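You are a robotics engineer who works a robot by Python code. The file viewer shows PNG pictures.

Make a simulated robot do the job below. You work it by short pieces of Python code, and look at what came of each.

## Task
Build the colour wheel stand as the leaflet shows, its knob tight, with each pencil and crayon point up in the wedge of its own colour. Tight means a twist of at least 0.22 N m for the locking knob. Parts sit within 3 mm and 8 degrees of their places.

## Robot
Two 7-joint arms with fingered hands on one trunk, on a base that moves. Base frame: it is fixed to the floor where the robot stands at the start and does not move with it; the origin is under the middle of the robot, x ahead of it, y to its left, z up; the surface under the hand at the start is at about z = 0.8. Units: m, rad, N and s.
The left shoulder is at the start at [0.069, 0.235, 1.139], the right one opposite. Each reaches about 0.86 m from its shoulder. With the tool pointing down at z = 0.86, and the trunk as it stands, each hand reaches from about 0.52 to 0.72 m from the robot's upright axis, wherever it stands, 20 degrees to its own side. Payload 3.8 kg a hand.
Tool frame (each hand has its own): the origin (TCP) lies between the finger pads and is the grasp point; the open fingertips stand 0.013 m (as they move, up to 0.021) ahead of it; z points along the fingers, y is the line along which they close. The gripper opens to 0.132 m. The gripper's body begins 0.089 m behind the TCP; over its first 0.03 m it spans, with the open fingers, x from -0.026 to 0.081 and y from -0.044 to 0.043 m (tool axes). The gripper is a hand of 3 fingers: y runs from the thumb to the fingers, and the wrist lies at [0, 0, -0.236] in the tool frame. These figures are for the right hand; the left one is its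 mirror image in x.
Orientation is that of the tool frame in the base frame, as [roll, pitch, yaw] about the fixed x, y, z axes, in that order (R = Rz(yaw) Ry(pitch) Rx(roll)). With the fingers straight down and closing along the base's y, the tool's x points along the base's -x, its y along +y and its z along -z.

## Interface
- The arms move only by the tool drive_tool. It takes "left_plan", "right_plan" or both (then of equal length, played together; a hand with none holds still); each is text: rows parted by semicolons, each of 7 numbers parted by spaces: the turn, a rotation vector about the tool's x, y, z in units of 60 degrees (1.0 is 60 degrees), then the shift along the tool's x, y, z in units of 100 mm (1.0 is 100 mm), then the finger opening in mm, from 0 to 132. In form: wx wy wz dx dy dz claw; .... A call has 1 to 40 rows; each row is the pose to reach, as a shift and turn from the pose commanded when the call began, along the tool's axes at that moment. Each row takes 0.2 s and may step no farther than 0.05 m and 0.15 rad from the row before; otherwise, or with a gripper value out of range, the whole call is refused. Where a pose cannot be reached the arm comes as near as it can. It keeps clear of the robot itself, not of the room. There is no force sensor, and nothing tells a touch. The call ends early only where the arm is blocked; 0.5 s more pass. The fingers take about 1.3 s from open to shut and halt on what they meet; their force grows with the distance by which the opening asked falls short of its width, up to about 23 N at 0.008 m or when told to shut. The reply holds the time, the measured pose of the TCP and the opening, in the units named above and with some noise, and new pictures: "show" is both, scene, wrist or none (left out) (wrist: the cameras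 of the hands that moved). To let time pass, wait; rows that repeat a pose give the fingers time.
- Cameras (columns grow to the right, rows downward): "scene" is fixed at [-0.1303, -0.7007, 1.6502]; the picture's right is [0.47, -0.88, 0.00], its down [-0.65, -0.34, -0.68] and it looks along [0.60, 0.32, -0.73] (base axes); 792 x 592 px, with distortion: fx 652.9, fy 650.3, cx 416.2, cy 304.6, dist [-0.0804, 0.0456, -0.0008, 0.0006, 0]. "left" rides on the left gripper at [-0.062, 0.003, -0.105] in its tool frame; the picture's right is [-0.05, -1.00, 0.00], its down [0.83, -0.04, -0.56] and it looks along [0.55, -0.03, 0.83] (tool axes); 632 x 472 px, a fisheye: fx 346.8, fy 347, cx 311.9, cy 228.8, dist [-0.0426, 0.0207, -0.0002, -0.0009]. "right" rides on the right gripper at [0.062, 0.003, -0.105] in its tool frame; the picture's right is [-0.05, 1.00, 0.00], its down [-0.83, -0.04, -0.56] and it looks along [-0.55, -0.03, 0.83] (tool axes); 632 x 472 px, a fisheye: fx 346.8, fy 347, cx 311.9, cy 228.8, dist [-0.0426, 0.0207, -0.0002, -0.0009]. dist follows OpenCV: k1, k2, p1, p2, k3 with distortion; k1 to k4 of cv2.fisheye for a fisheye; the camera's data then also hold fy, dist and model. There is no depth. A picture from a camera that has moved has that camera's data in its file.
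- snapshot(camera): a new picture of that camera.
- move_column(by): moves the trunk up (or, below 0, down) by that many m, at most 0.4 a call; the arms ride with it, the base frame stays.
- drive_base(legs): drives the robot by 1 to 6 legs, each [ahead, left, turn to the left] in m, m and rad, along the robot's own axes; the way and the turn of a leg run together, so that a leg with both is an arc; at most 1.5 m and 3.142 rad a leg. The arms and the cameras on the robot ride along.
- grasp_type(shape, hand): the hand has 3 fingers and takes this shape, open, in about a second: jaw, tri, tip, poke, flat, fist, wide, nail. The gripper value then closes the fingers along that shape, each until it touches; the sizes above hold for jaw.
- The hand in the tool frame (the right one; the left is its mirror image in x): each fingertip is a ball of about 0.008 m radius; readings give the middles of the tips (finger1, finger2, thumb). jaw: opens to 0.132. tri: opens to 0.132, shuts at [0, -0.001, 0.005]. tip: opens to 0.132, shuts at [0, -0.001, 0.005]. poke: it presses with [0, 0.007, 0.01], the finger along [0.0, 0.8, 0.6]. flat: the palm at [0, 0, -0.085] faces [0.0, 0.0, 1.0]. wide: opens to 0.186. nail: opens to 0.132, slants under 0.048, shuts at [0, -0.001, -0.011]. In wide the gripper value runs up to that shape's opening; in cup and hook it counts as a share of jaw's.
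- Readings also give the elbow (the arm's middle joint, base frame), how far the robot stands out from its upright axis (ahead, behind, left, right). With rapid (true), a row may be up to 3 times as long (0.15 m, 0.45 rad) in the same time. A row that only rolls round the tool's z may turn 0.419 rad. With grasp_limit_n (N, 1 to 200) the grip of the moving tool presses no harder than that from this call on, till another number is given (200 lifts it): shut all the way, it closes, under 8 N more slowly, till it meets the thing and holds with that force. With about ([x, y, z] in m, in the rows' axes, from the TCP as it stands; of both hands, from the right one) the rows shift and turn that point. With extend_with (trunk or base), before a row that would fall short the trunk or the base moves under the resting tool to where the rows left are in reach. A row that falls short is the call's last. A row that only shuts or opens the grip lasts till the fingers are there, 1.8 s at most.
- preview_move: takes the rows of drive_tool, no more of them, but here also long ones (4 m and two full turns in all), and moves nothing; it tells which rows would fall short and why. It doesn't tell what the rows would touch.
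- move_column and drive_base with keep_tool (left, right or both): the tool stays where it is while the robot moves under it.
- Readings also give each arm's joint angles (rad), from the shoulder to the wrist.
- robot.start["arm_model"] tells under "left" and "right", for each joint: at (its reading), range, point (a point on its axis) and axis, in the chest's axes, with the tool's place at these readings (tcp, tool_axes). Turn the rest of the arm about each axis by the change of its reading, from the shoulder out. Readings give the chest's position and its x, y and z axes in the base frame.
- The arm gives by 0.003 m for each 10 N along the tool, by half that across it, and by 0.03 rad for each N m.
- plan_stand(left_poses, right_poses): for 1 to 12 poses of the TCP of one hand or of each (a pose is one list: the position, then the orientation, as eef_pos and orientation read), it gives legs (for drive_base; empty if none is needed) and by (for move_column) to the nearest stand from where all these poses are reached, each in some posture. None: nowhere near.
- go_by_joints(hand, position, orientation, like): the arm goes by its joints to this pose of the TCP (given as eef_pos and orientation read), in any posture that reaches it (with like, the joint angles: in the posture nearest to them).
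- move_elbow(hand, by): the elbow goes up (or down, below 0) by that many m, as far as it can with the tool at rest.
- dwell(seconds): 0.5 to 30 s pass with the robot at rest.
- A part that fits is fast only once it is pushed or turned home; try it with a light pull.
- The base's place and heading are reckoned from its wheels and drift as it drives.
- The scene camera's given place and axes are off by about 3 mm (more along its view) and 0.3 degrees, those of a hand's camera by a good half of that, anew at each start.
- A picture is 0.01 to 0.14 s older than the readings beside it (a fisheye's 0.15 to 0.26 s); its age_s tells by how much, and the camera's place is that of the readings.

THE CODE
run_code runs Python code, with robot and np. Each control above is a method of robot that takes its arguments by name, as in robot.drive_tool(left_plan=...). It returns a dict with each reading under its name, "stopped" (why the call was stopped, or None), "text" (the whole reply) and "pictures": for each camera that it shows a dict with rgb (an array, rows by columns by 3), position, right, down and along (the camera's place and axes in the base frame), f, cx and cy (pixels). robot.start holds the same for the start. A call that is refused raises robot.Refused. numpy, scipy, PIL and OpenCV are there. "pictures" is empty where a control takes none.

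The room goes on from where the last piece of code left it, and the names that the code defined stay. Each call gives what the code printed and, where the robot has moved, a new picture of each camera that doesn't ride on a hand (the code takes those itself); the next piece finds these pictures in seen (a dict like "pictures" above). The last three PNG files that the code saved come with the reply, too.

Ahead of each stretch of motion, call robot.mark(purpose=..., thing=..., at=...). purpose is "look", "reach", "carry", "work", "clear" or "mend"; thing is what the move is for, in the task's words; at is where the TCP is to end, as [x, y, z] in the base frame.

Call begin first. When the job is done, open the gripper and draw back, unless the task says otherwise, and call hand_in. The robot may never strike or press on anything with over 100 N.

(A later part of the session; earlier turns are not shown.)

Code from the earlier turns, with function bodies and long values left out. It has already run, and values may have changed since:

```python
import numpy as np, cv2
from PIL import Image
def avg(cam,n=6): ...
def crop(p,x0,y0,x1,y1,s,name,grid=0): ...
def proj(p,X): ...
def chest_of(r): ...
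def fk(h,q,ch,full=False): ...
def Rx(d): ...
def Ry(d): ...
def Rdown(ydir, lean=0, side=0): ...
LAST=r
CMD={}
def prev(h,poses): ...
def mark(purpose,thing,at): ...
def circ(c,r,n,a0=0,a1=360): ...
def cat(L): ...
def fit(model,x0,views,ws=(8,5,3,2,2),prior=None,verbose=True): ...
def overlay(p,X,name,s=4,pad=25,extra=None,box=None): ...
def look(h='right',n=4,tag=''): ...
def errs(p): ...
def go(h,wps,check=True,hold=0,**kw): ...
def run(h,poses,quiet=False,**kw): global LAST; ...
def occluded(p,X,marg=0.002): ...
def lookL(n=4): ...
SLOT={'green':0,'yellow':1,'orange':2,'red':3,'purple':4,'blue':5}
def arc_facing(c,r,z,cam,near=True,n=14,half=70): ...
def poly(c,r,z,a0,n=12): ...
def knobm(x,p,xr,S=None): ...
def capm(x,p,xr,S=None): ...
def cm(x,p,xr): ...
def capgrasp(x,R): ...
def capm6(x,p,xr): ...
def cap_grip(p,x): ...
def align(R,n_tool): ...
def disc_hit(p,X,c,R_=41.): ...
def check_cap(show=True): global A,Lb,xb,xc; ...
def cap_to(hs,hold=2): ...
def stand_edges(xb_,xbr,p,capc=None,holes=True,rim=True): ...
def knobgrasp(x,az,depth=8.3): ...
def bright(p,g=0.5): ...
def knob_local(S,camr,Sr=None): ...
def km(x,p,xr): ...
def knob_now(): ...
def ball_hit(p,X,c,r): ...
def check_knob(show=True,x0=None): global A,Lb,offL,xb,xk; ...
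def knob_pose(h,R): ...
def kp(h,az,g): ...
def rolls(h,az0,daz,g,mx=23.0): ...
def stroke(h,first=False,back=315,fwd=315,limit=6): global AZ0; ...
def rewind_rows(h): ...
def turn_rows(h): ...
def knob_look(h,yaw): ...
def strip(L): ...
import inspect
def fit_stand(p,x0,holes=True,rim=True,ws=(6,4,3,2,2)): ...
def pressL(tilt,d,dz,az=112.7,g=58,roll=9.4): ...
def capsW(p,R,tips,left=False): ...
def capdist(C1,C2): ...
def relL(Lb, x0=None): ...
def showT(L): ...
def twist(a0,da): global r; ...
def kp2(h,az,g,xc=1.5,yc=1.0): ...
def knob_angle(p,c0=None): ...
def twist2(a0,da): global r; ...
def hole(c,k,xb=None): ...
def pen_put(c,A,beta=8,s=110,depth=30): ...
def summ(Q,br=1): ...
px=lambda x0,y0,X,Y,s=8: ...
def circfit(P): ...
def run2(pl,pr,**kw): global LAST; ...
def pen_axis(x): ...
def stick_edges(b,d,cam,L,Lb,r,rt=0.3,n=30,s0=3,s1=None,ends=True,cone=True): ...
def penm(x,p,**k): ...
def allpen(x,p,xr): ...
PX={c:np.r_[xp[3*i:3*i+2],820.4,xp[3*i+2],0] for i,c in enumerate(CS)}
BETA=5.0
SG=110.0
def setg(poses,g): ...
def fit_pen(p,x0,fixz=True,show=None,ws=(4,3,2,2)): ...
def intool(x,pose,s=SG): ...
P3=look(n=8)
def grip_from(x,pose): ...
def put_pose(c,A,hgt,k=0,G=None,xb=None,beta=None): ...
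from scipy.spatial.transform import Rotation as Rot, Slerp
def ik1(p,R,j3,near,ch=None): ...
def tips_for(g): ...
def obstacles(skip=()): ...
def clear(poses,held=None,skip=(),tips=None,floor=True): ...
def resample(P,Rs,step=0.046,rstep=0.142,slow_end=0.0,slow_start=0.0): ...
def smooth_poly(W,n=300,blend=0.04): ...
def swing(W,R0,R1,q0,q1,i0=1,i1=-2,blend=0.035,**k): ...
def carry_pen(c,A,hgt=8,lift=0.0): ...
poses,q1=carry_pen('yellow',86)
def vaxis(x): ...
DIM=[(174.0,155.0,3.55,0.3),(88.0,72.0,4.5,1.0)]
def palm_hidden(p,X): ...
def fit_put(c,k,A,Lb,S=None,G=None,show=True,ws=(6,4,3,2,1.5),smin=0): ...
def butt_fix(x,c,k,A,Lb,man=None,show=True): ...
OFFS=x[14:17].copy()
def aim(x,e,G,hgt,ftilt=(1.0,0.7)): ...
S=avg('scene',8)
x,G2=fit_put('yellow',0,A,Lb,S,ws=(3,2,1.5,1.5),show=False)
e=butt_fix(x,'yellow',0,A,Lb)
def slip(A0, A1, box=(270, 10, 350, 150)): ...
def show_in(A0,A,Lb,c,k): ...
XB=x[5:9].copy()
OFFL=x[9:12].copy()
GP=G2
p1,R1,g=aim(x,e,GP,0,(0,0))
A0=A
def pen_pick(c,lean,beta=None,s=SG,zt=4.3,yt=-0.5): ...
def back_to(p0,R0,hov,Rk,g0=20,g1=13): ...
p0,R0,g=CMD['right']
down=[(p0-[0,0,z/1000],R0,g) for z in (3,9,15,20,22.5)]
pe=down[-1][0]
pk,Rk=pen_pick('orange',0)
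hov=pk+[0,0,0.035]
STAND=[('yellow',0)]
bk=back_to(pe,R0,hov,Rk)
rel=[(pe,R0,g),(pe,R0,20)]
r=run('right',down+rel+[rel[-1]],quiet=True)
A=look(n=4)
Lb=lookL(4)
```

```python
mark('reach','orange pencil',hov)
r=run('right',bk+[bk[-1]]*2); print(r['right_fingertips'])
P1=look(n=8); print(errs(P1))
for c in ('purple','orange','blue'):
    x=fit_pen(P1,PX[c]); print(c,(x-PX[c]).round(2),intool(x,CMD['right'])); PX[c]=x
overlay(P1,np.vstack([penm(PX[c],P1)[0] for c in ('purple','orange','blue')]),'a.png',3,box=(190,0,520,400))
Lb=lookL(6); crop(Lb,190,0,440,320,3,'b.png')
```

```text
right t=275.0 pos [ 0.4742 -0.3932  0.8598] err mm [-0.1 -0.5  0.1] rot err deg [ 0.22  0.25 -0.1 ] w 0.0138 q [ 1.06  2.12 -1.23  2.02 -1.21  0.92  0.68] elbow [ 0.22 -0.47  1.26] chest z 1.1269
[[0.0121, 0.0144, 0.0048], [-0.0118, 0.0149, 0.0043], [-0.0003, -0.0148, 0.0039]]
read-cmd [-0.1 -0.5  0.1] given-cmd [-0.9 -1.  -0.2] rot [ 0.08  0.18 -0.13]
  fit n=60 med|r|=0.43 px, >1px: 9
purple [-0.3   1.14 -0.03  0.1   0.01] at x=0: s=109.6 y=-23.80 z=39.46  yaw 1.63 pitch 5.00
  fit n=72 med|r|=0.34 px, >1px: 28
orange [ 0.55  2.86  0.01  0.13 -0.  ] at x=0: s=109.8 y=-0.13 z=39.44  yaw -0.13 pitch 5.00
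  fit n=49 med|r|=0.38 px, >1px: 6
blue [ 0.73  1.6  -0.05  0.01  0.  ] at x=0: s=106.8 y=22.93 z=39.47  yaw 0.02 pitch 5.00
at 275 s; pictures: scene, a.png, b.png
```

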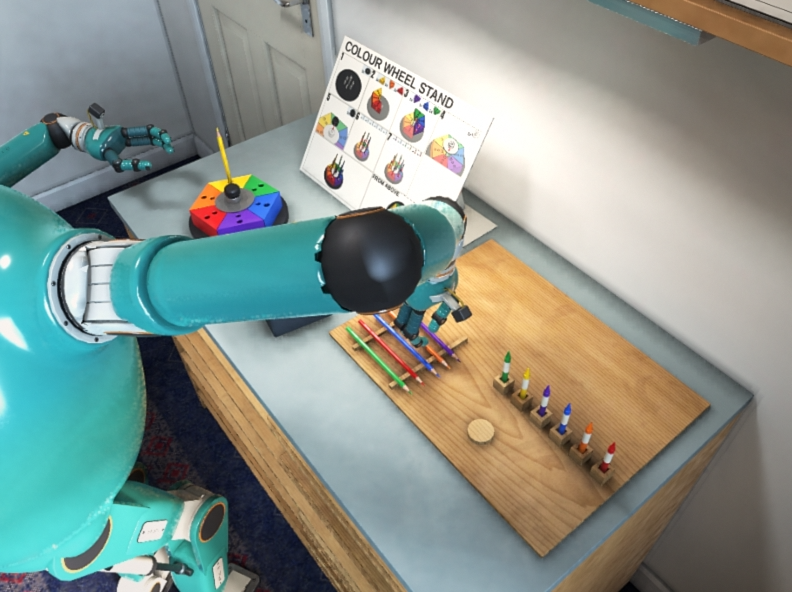

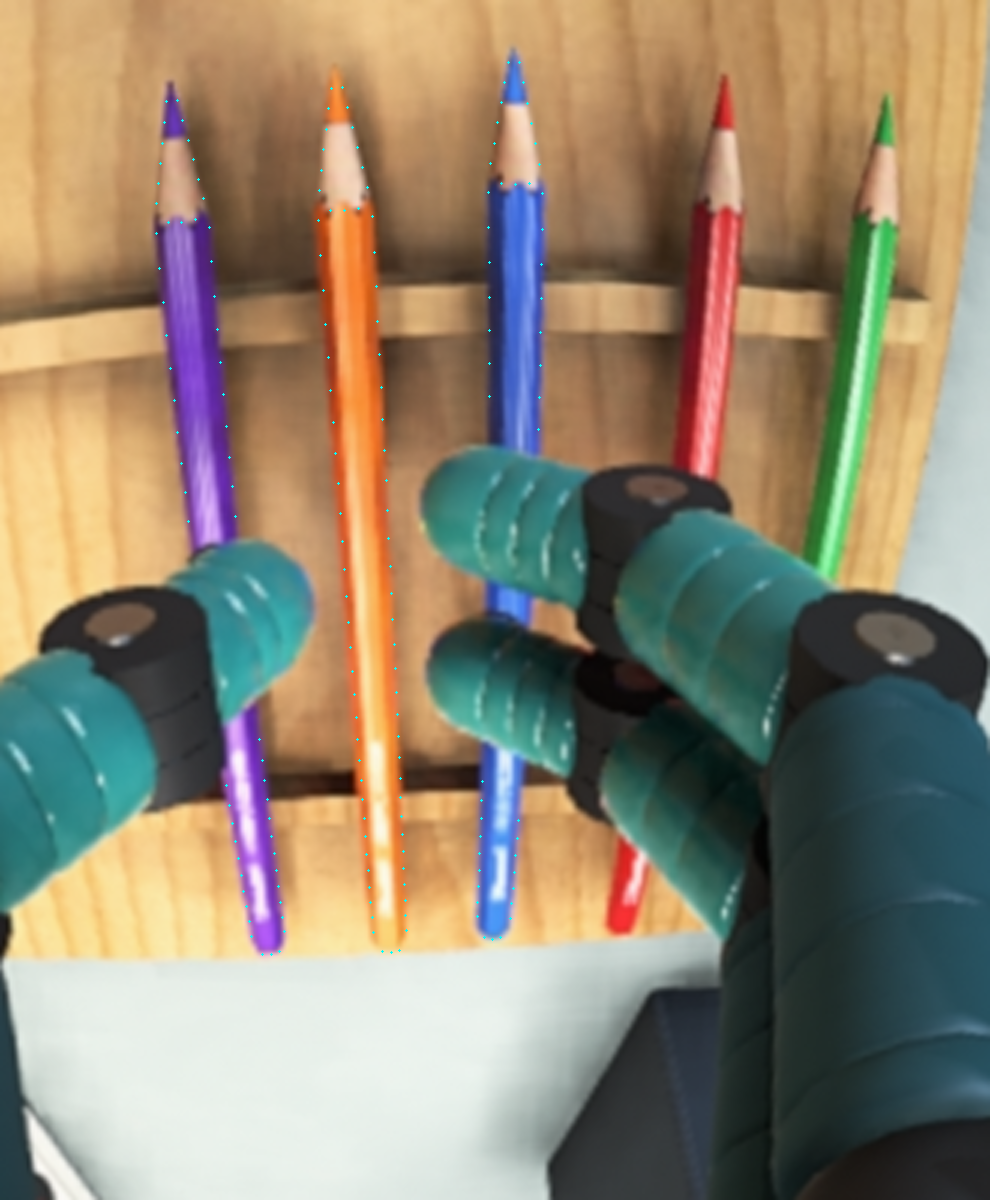

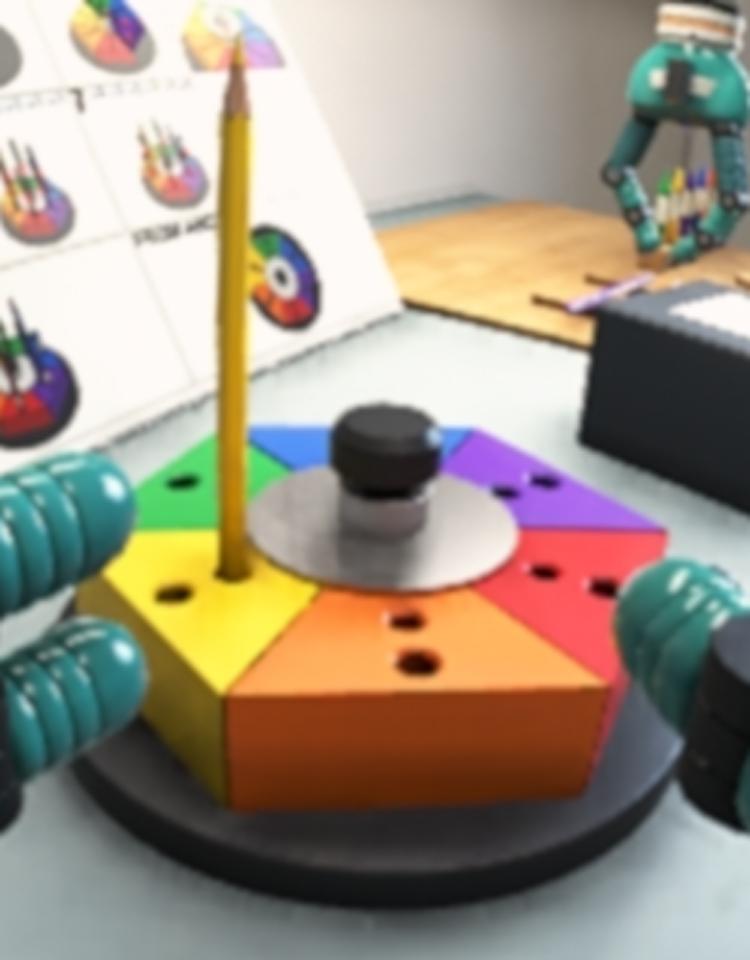

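```python
pk,Rk=pen_pick('orange',0,yt=0.2,zt=4.5); print((pk-CMD['right'][0])*1000)
mark('reach','orange pencil',pk)
rows=[(pk+[0,0,z/1000],Rk,g) for z,g in ((30,8),(22,8),(15,8),(10,8),(6.5,8),(4.5,8),(4.5,8),(4.5,21),(3,12),(1,12),(0,12),(0,12),(0,12))]
r=run('right',rows); print(r['right_fingertips'])
P2=look(n=8); print(errs(P2))
overlay(P2,np.vstack([penm(PX[c],P2)[0] for c in ('purple','orange','blue','red')]),'a.png',3,box=(160,0,540,400))
x=fit_pen(P2,PX['orange']); print(x-PX['orange'],intool(x,CMD['right']))
```

```text
[  1.4159   2.4676 -34.8038]
right t=278.4 pos [ 0.4759 -0.3898  0.8236] err mm [ 0.2  0.4 -1.3] rot err deg [ 0.22  0.25 -0.35] w 0.0108 q [ 1.01  2.04 -1.25  2.01 -1.28  0.85  0.73] elbow [ 0.24 -0.47  1.24] chest z 1.1269
[[0.0117, 0.0152, 0.0059], [-0.0119, 0.014, 0.0052], [-0.0003, -0.0148, 0.0039]]
read-cmd [ 0.2  0.4 -1.3] given-cmd [-1.5  0.7 -0.2] rot [ 0.21  0.17 -0.28]
  fit n=71 med|r|=0.38 px, >1px: 21
[-2.8588 -0.0269  0.0018  0.9375  0.0116] at x=0: s=108.9 y=1.04 z=4.48  yaw -0.94 pitch 5.01
at 278 s; pictures: scene, a.png
```

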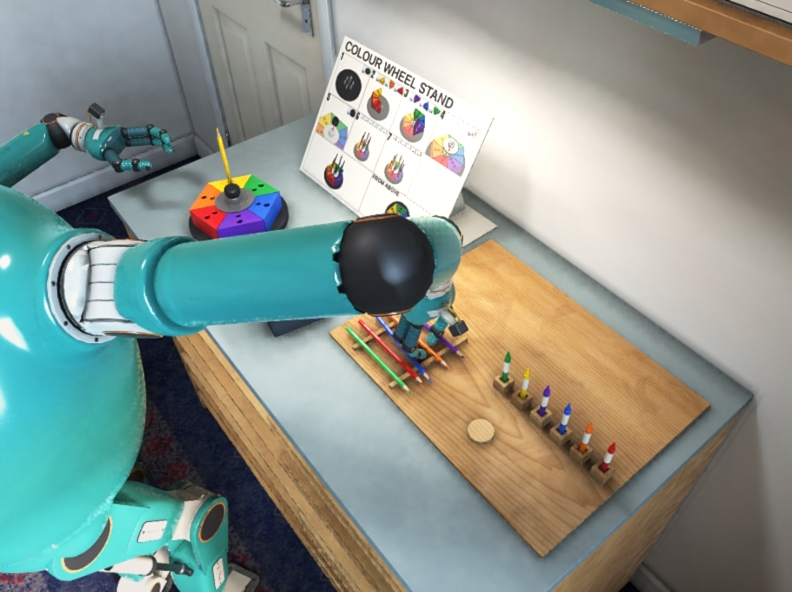

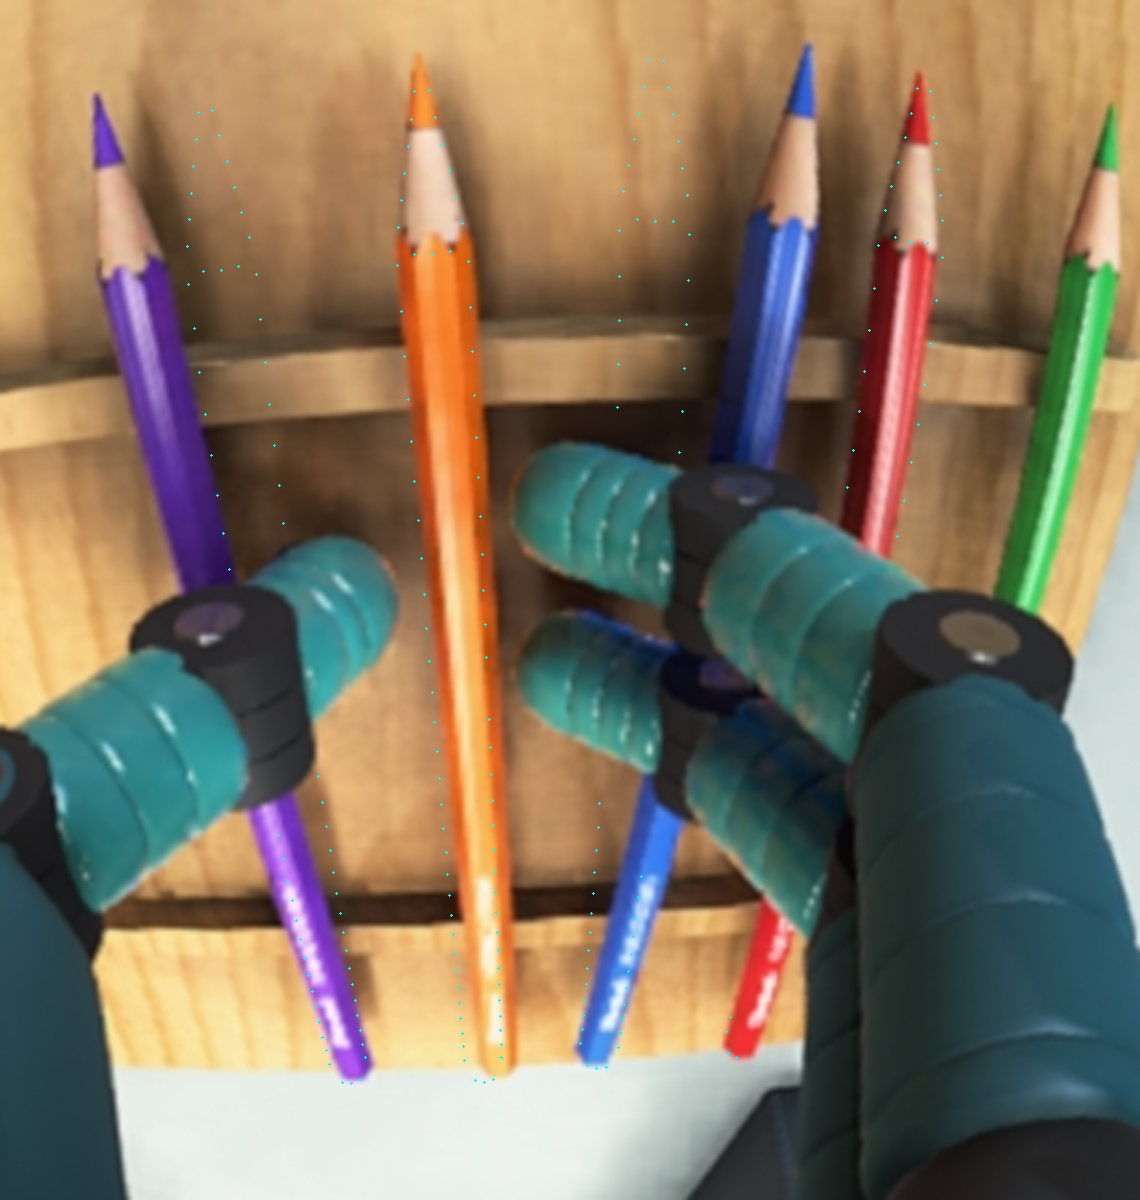

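```python
PX['orange']=x
def grip_pen(c,A_):
    global GP,poses,P3
    pk,Rk,_=CMD['right']; mark('reach',c+' pencil',pk)
    r=run('right',[(pk,Rk,2.0)],grasp_limit_n=6); print(r['right_fingertips'])
    P3=look(n=8); x=fit_pen(P3,PX[c]); print(intool(x,CMD['right'])); 
    b,d=grip_from(x,CMD['right']); GP=(b+d*1.5,d)
    overlay(P3,penm(x,P3)[0],'a.png',3,box=(190,0,440,400))
    poses,q1=carry_pen(c,A_,hgt=7,lift=1); print(len(poses),q1.round(2),clear(poses[3:],held=GP+(0.172,)))
    pe,Re=put_pose(c,A_,-35); print('at the bottom',clear([(pe,Re,0)]),clear([(pe,Re,18)]))
    return prev('right',poses)
grip_pen('orange',84)
```

```text
right t=279.4 pos [ 0.4759 -0.3897  0.8236] err mm [ 0.2  0.5 -1.3] rot err deg [ 0.22  0.25 -0.23] w 0.0024 q [ 1.01  2.04 -1.25  2.01 -1.28  0.85  0.73] elbow [ 0.24 -0.47  1.24] chest z 1.1269
[[0.0125, 0.0087, 0.005], [-0.0121, 0.0098, 0.0043], [-0.0001, -0.0108, 0.0036]]
  fit n=66 med|r|=0.56 px, >1px: 24
at x=0: s=108.9 y=0.96 z=4.53  yaw -1.18 pitch 5.00
31 [ 1.42  1.43 -1.3   1.99  0.35  0.46  2.65] {'yellow0': (10, 27, 1), 'knob': (24, 23, 13), 'stand': (8, 27, 13)}
at the bottom {'yellow0': (11, 0, 1), 'knob': (14, 0, 4), 'printer': (36, 0, 12)} {'yellow0': (7, 0, 1), 'knob': (15, 0, 4), 'printer': (36, 0, 12)}
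31 rows: every row is in reach
at 279 s; pictures: scene, a.png
```

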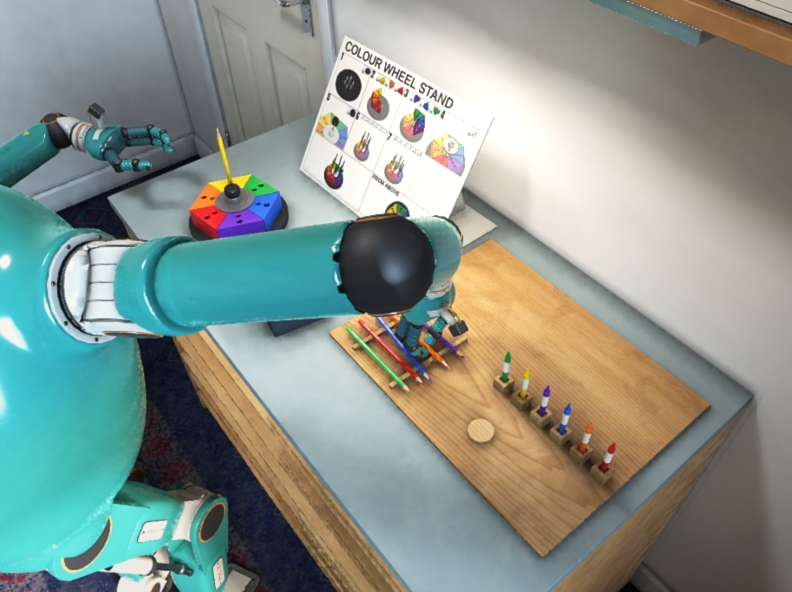

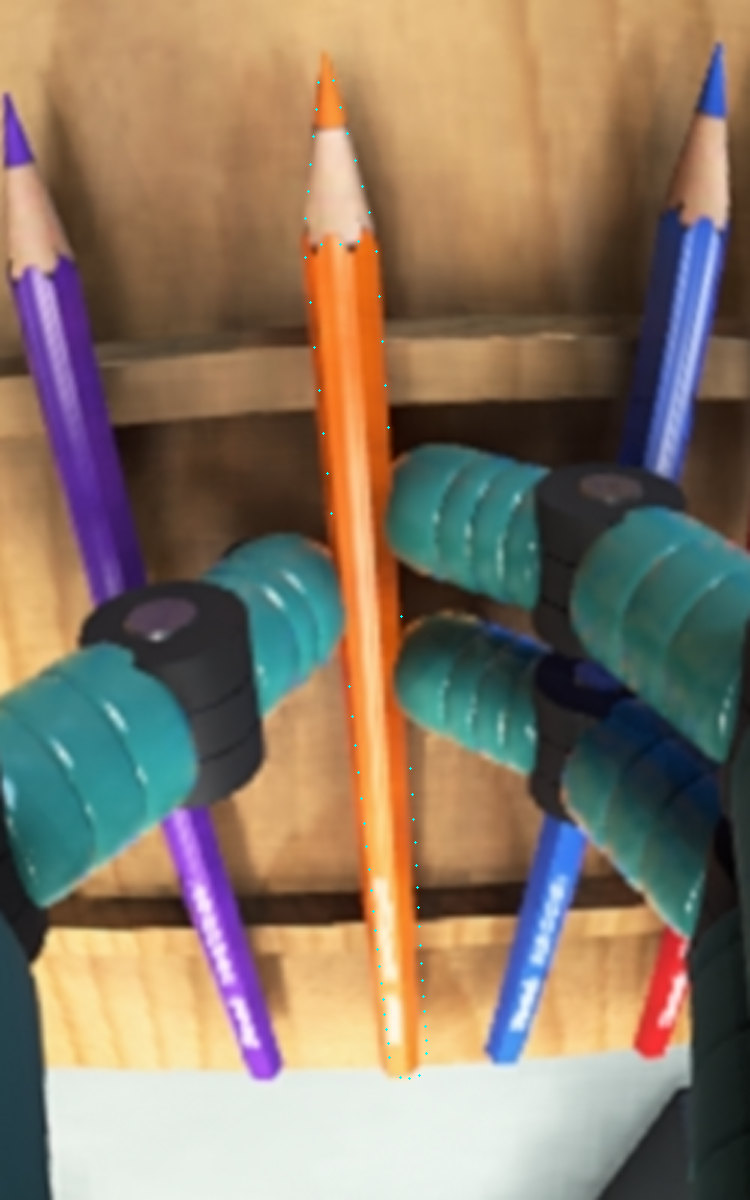

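```python
def measure_put(c,k,ws=(6,4,3,2,1.5),man=None):
    global A,Lb,S,x,G2,e
    A=look(n=8); Lb=lookL(8); S=avg('scene',8); print(errs(A),LAST['right_fingertips'])
    x,G2=fit_put(c,k,A,Lb,S,ws=ws)
    e=butt_fix(x,c,k,A,Lb,man)
mark('carry','orange pencil',poses[-1][0])
r=run('right',poses+[poses[-1]]*2)
measure_put('orange',0)
```

```text
right t=286.1 pos [0.5899 0.1405 0.9704] err mm [0.7 1.8 0.1] rot err deg [ 0.1  -0.06  0.04] w 0.0026 q [ 1.37  1.11 -1.26  1.86  0.29  0.29  2.59] elbow [ 0.44 -0.35  1.07] chest z 1.1254
read-cmd [0.7 1.8 0.1] given-cmd [-1.1  1.2  0.1] rot [0.23 0.03 0.05] [[0.0125, 0.0087, 0.005], [-0.0124, 0.01, 0.0058], [0.0004, -0.0095, 0.0042]]
  fit n=533 med|r|=0.28 px, >1px: 69
butt-hole [-3.24  5.42  8.86] tilt [ 1.49 -4.35] stand [604.18  95.17 819.52 -13.49] offL [-0.86  8.   -2.98 -0.    0.24] offS [-6.  -0.3  1.7] 
 grip change [ 2.5 -3.9  3.5] [-0.51  1.93 -4.14]
  view 0 edges [(0.3, 2.4), (1.7, 0.9)] -> 0.3
  view 1 edges [(-2.3, 5.4), (-1.9, 5.4), (1.2, 3.2), (3.5, 0.9)] -> 1.2
  butt-hole [-3.22  4.98  9.85] res [-0.   -0.02  0.   -0.03]
at 286 s; pictures: scene, a.png, b.png
```

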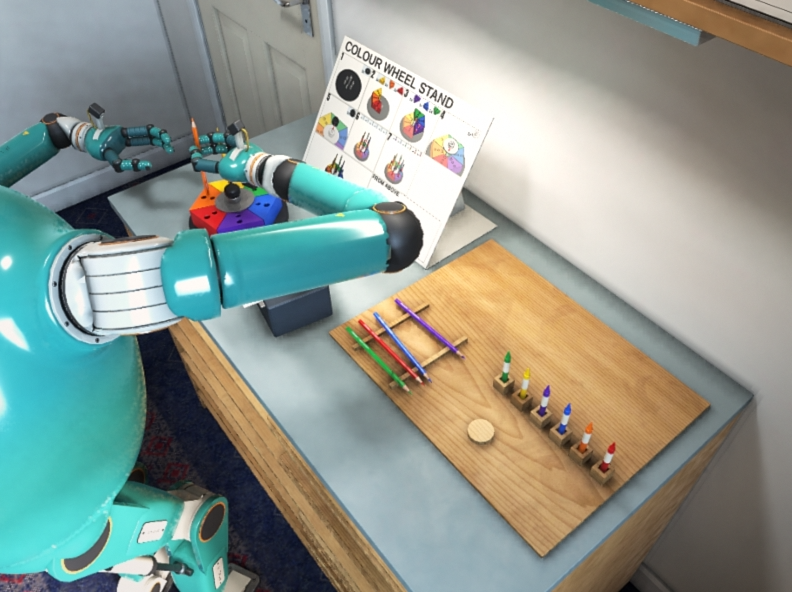

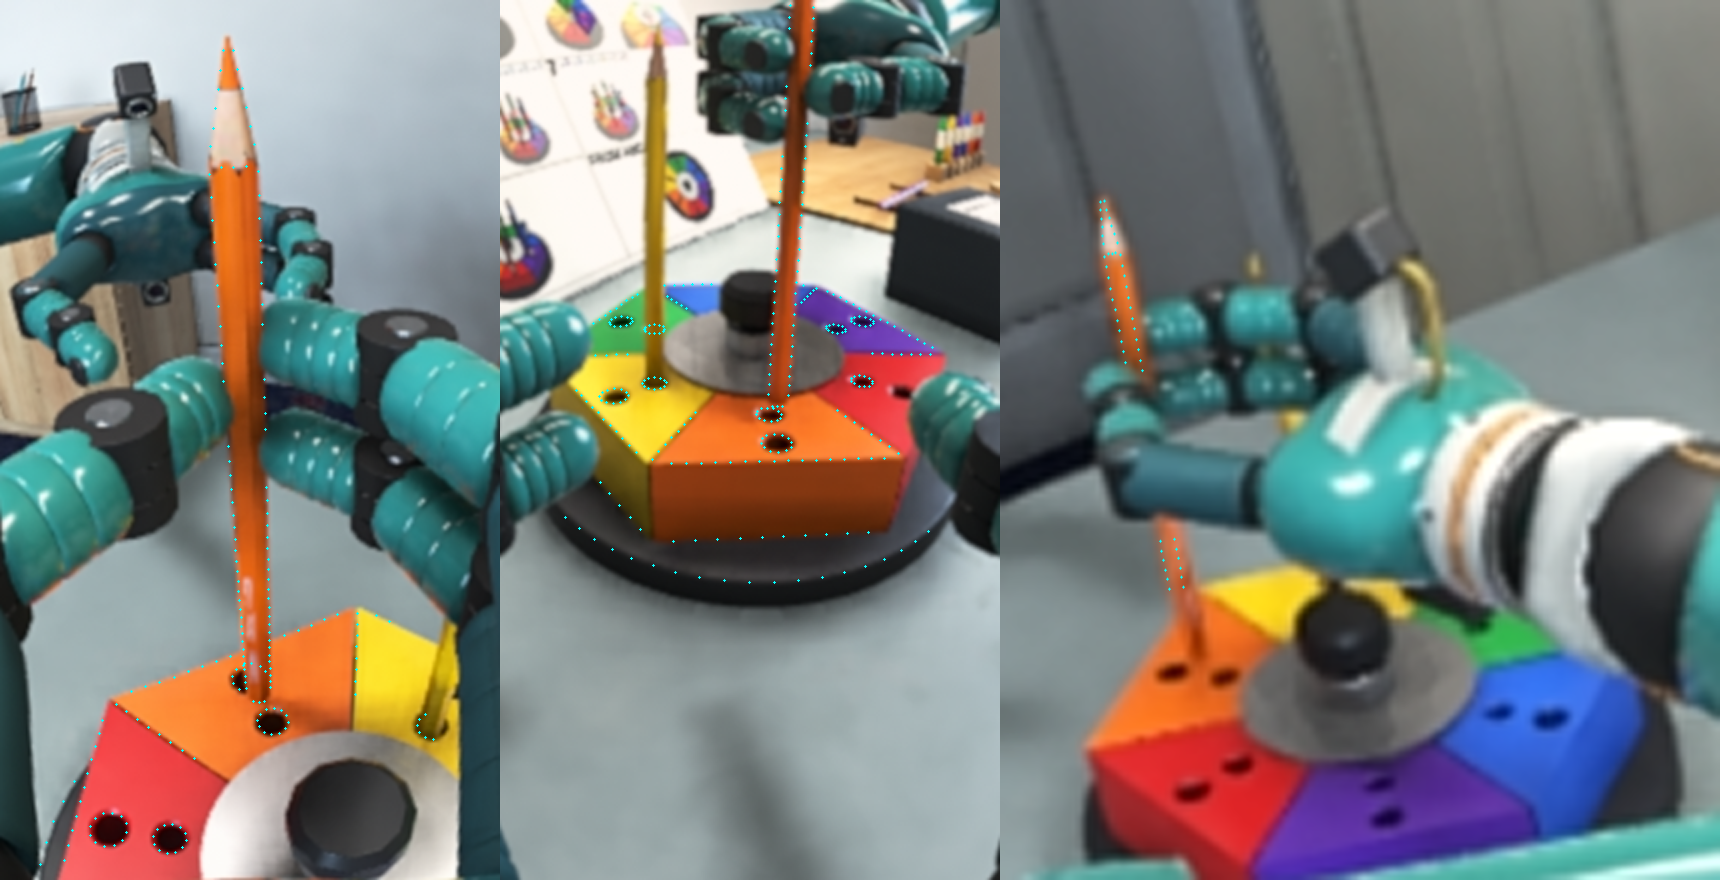

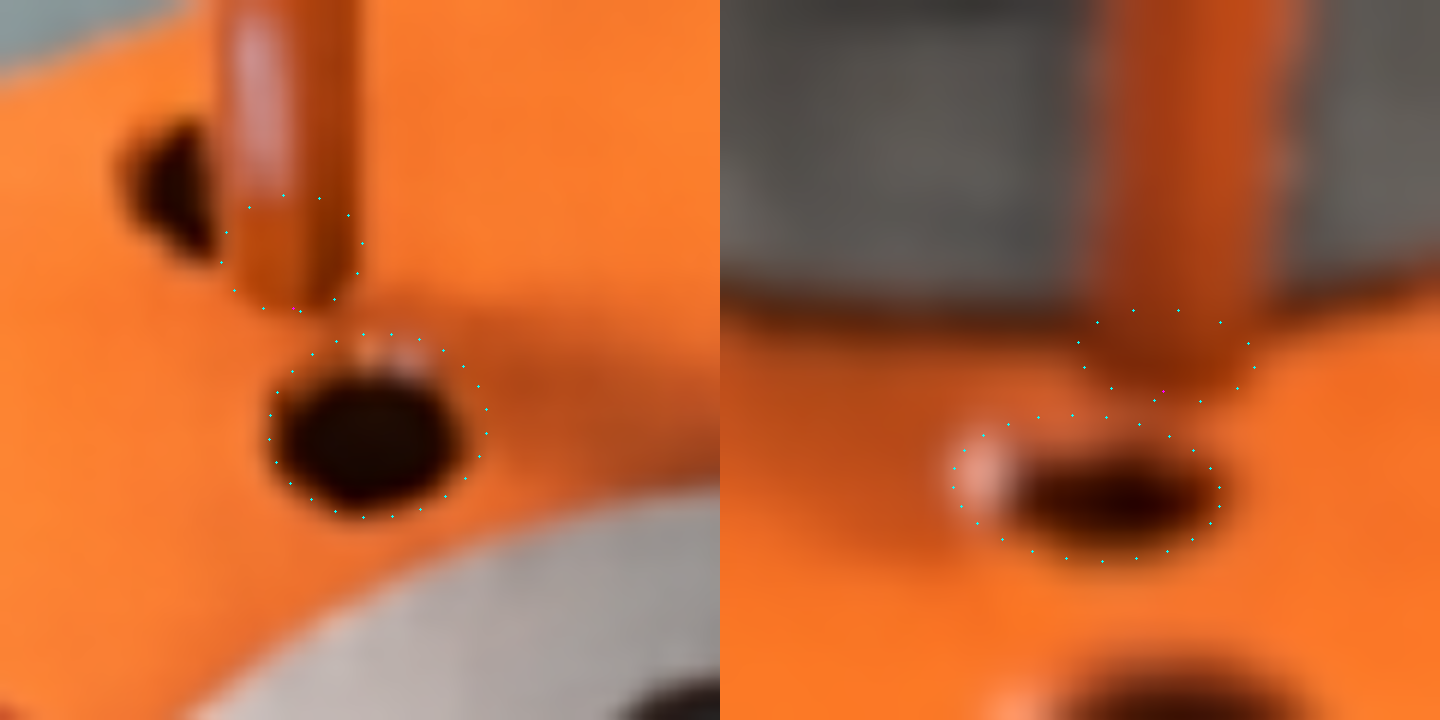

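```python
def fit_put(c,k,A,Lb,S=None,G=None,show=True,ws=(6,4,3,2,1.5),smin=0,wd=1.0):
    G=GP if G is None else G; P_,R_=A['tool']; b0=P_*1000+R_@G[0]; d0=R_@G[1]
    x0=np.r_[b0,np.degrees(np.arctan(d0[:2]/d0[2])),XB,OFFL,0,0,OFFS,0,0,0]
    A=dict(A); Lb=dict(Lb); A['caps']=[(a,b,r_-0.002) for a,b,r_ in A['caps']]
    sh=lambda C,o:[(a+o/1000,b+o/1000,r_) for a,b,r_ in C]
    others=[(a,b,r_-0.001) for n,a,b,r_ in obstacles(skip=[(c,k)]) if n[:4]!='left' and n[:3]!='cr_']
    body=capsW(P_,R_,LAST['right_fingertips'])[9:]
    Lb['caps']=Lb['caps']+sh(A['caps']+others+body,OFFL)
    if S is not None:
        w=P_-R_[:,2]*0.236; el=np.array(LAST['right_elbow']); S=dict(S); shd=fk('right',np.array(LAST['right_joint angles']),chest_of(LAST),True)[2][1]
        S['caps']=sh(A['caps']+others+body+[(w,el,0.055),(el,shd,0.062)],OFFS)
    A['caps']=A['caps']+others
    L,Lbd,rr,rt=DIM[k]; c0=np.r_[XB[:2],854]/1000
    def mod(x,p,xr):
        b,d=vaxis(x[:5]); br,dr=vaxis(xr[:5]); o=(xr[9:12] if p is Lb else xr[14:17] if p is S else np.zeros(3))/1000; cam=p['position']-o
        X,T=stick_edges(b,d,cam,L,Lbd,rr-(0.9 if p is S else 0),rt+x[19]*0,n=40,ends=p is not S); Xr,_=stick_edges(br,dr,cam,L,Lbd,rr,rt,n=40,ends=p is not S)
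        m=Xr[:,2]>(xr[7]+36.3+smin)/1000; X,T,Xr=X[m],T[m],Xr[m]
        cc=np.r_[xr[5:7],xr[7]+39.3]; Y,Ty=stand_edges(x[5:9],xr[5:9],p,cc,holes=False); Yr,_=stand_edges(xr[5:9],xr[5:9],p,cc,holes=False)
        if p is not S:
            hs=lambda z,dz=0:cat([circ(hole(cc_,kk,z[5:9])+np.r_[z[17:19]*(cc_==c),-0.9],(4.55,5.35)[kk],14) for cc_ in SLOT for kk in (0,1) if (cc_,kk) not in STAND])
            Z,Tz=hs(x); Y,Ty,Yr=np.vstack([Y,Z/1000]),np.vstack([Ty,Tz]),np.vstack([Yr,hs(xr)[0]/1000])
        kk=~occluded(dict(p,caps=[(br/1000+dr*0.003+o,(br+dr*L)/1000+o,rr/1000-0.0005)]),Yr+o)
        X,T,Xr=np.vstack([X,Y[kk]]),np.vstack([T,Ty[kk]]),np.vstack([Xr,Yr[kk]])
        if p is S: return X+x[14:17]/1000,T
        m=~palm_hidden(p,Xr); X,T=X[m],T[m]
        if p is Lb: X=(X-c0)@Rot.from_rotvec(np.radians([x[12],0,x[13]])).as_matrix().T+c0+x[9:12]/1000
        return X,T
    def prior(x):
        b,d=vaxis(x[:5]); bt=R_.T@(b-P_*1000); dt=R_.T@d
        return np.r_[(x[9:12]-OFFL)*0.05,x[12:14]*2,(x[14:17]-OFFS)*0.1,(dt-G[1])*10*wd,(bt-G[0])*0.05,x[17:20]*0.5]
    x=fit(mod,x0,[A,Lb]+([S] if S is not None else []),ws=ws,prior=prior)
    b,d=vaxis(x[:5]); H=hole(c,k,x[5:9])+np.r_[x[17:19],0]; G2=(R_.T@(b-P_*1000),R_.T@d)
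    print('butt-hole',(b-H).round(2),'tilt',x[3:5].round(2),'stand',x[5:9].round(2),'offL',x[9:14].round(2),'offS',x[14:17].round(1),'wedge',x[17:19].round(2),'\n grip change',(G2[0]-G[0]).round(1),np.degrees(G2[1]-G[1]).round(2),'at grip',(G2[0]-G2[1]*(G2[0]@G2[1])).round(1))
    if show:
        ims=[overlay(A,mod(x,A,x)[0],None,2,box=(190,0,440,440)),overlay(Lb,mod(x,Lb,x)[0],None,2,box=(190,0,440,440))]
        if S is not None: ims.append(cv2.resize(overlay(S,mod(x,S,x)[0],None,6,box=(175,100,295,247)),(720,880)))
        Image.fromarray(np.hstack(ims)).save('a.png')
    return x,G2
src=inspect.getsource(butt_fix).replace("H=hole(c,k,x[5:9]);","H=hole(c,k,x[5:9])+np.r_[x[17:19],0];"); exec(src)
XB=x[5:9].copy(); OFFL=x[9:12].copy(); OFFS=np.array([-2.,-1,0])
x,G2=fit_put('orange',0,A,Lb,S,G=(G2[0]*.7+GP[0]*.3,G2[1]*.7+GP[1]*.3),ws=(4,3,2,1.5)); e=butt_fix(x,'orange',0,A,Lb)
```

```text
fit n=593 med|r|=0.26 px, >1px: 64
butt-hole [-2.69  3.9   8.52] tilt [ 1.57 -3.33] stand [604.24  95.27 819.57 -13.48] offL [-0.78  7.84 -2.89 -0.09  0.11] offS [-6.3 -3.4  1. ] wedge [-0.79 -0.8 ] 
 grip change [ 0.2 -1.1 -1.1] [ 0.    0.56 -0.23] at grip [0.  0.7 0.1]
  view 0 edges [(4.7, 2.5), (5.9, 0.9)] -> 4.7
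  view 1 edges [(-3.1, 5.2), (-2.3, 4.6), (-0.3, 3.2), (0.1, 3.2), (2.1, 0.9)] -> 0.1
  butt-hole [-2.61  5.72  9.74] res [ 0.02  0.11 -0.01  0.17]
at 286 s; pictures: a.png, b.png
```

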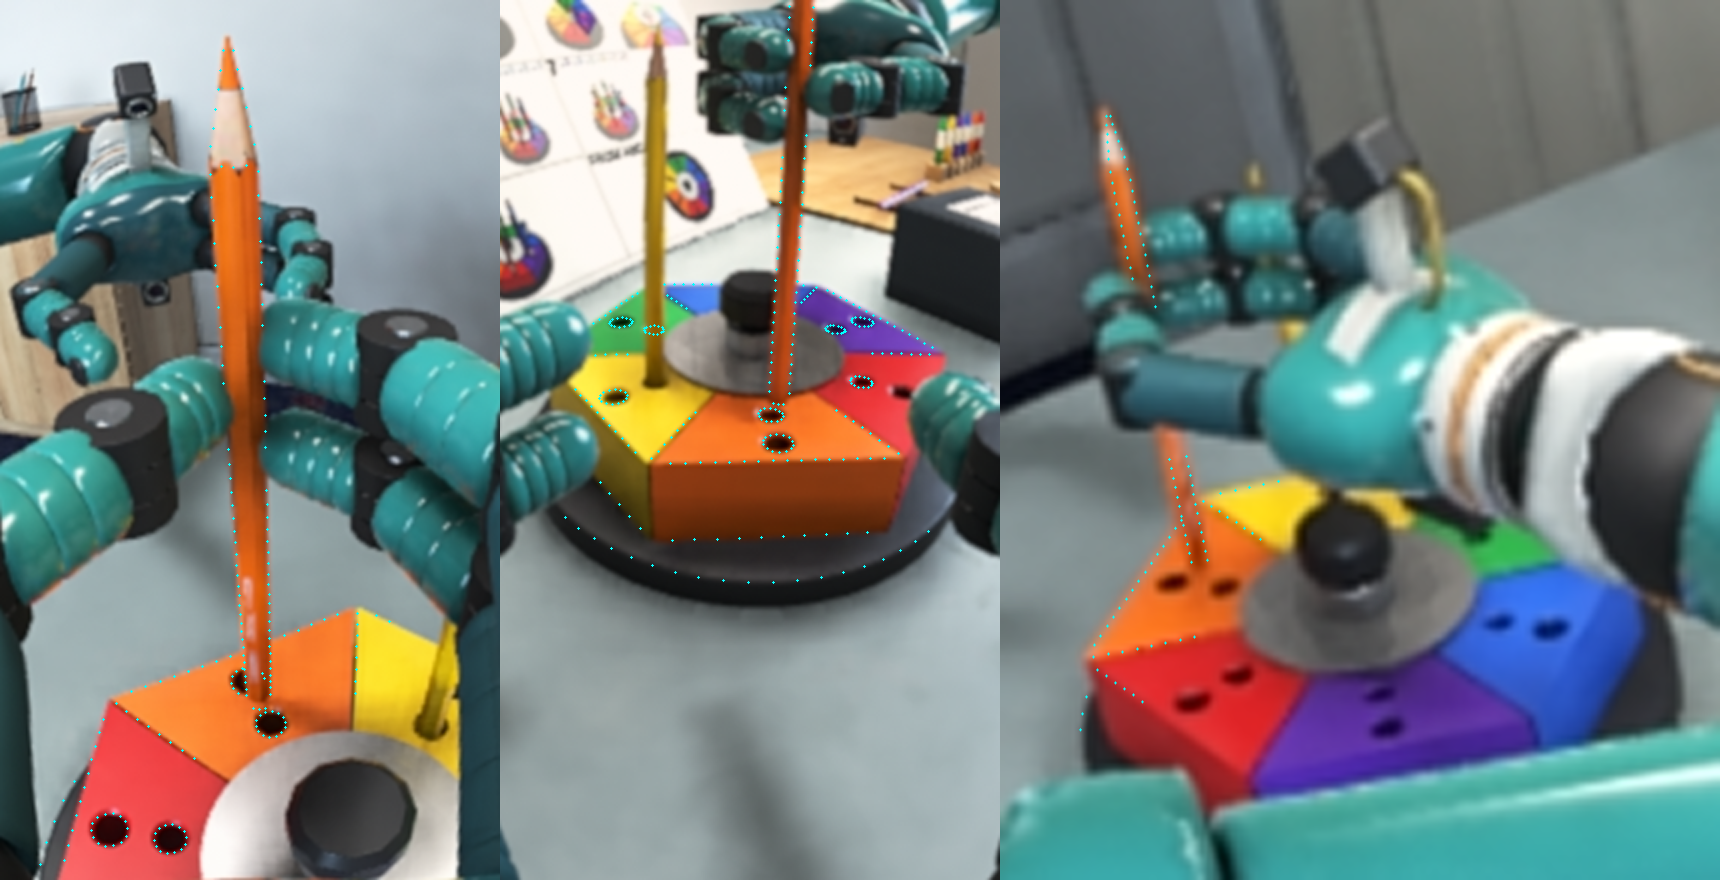

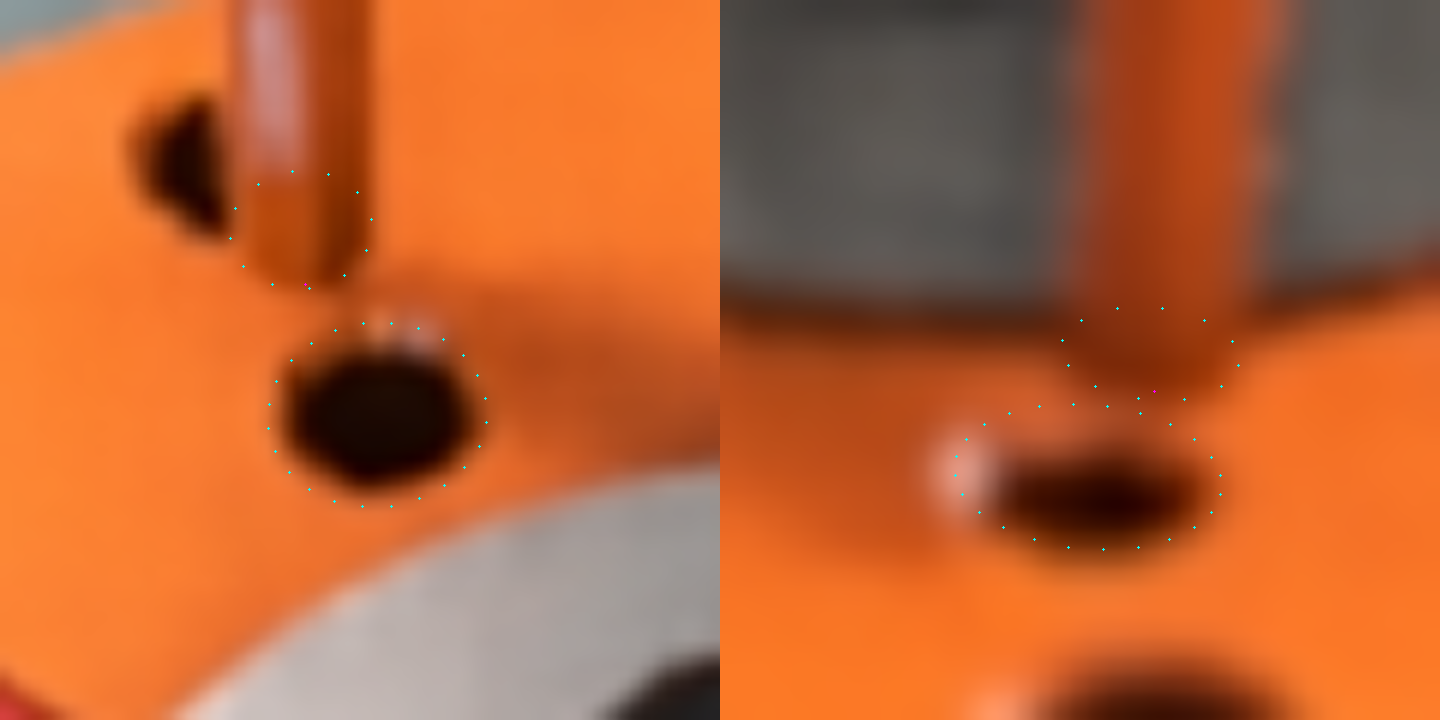

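```python
def set_grip(x,e,c,k,tilt=None):
    """grip from the fitted tilt and the triangulated butt"""
    global GP
    P_,R_,_=CMD['right']; t=x[3:5] if tilt is None else tilt; B=hole(c,k,x[5:9])+np.r_[x[17:19],0]+e
    b,d=vaxis(np.r_[B,t]); GP=(R_.T@(b-P_*1000),R_.T@d); return np.r_[B,t]
def over_hole(c,k,hgt,tilt=None,ft=1.0):
    global XB,OFFL,OFFS
    xx=set_grip(x,e,c,k,tilt); XB=x[5:9].copy(); OFFL=x[9:12].copy(); OFFS=x[14:17].copy()
    return aim(xx,e,GP,hgt,(ft,ft))
p1,R1,g=over_hole('orange',0,2.5,(1.55,-3.9)); print(clear([(p1,R1,0),(p1-[0,0,0.037],R1,18)]))
mark('carry','orange pencil',p1)
r=go('right',[(p1+[0,0,0.004],R1,g),(p1,R1,g)],step=0.005,rstep=0.03,blend=0.002,ease=False,hold=2)
measure_put('orange',0,ws=(3,2,1.5,1.5))
```

```text
{'yellow0': (5, 1, 1), 'knob': (17, 1, 4)}
right t=287.4 pos [0.59   0.1416 0.9633] err mm [ 1.   1.5 -0. ] rot err deg [-0.05  0.3  -0.05] w 0.0026 q [ 1.45  1.13 -1.34  1.87  0.27  0.25  2.62] elbow [ 0.45 -0.35  1.08] chest z 1.1254
read-cmd [ 1.   1.5 -0. ] given-cmd [-0.6  1.2 -2. ] rot [-0.07  0.33  0.07] [[0.0125, 0.0087, 0.005], [-0.0124, 0.01, 0.0058], [0.0004, -0.0095, 0.0042]]
  fit n=578 med|r|=0.25 px, >1px: 45
butt-hole [-0.14 -2.12  0.78] tilt [0.   0.24] stand [604.33  97.02 820.16 -13.43] offL [-0.89  5.98 -3.42 -0.15  0.02] offS [-7.8 -7.6  2.6] wedge [-0.64 -0.97] 
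 grip change [-1.2  0.1 -0.4] [ 0.04 -0.02  0.24] at grip [0.1 0.7 0.9]
  view 0 edges [(-0.3, 4.6), (0.9, 3.9), (2.4, 0.7), (3.5, 0.8)] -> 0.9
  view 1 edges [(-3.4, 7.1), (-0.5, 2.8), (0.3, 2.4), (1.2, 1.4)] -> -0.5
  butt-hole [-0.12 -1.58  0.63] res [ 0.01  0.03 -0.    0.05]
at 287 s; pictures: scene, a.png, b.png
```

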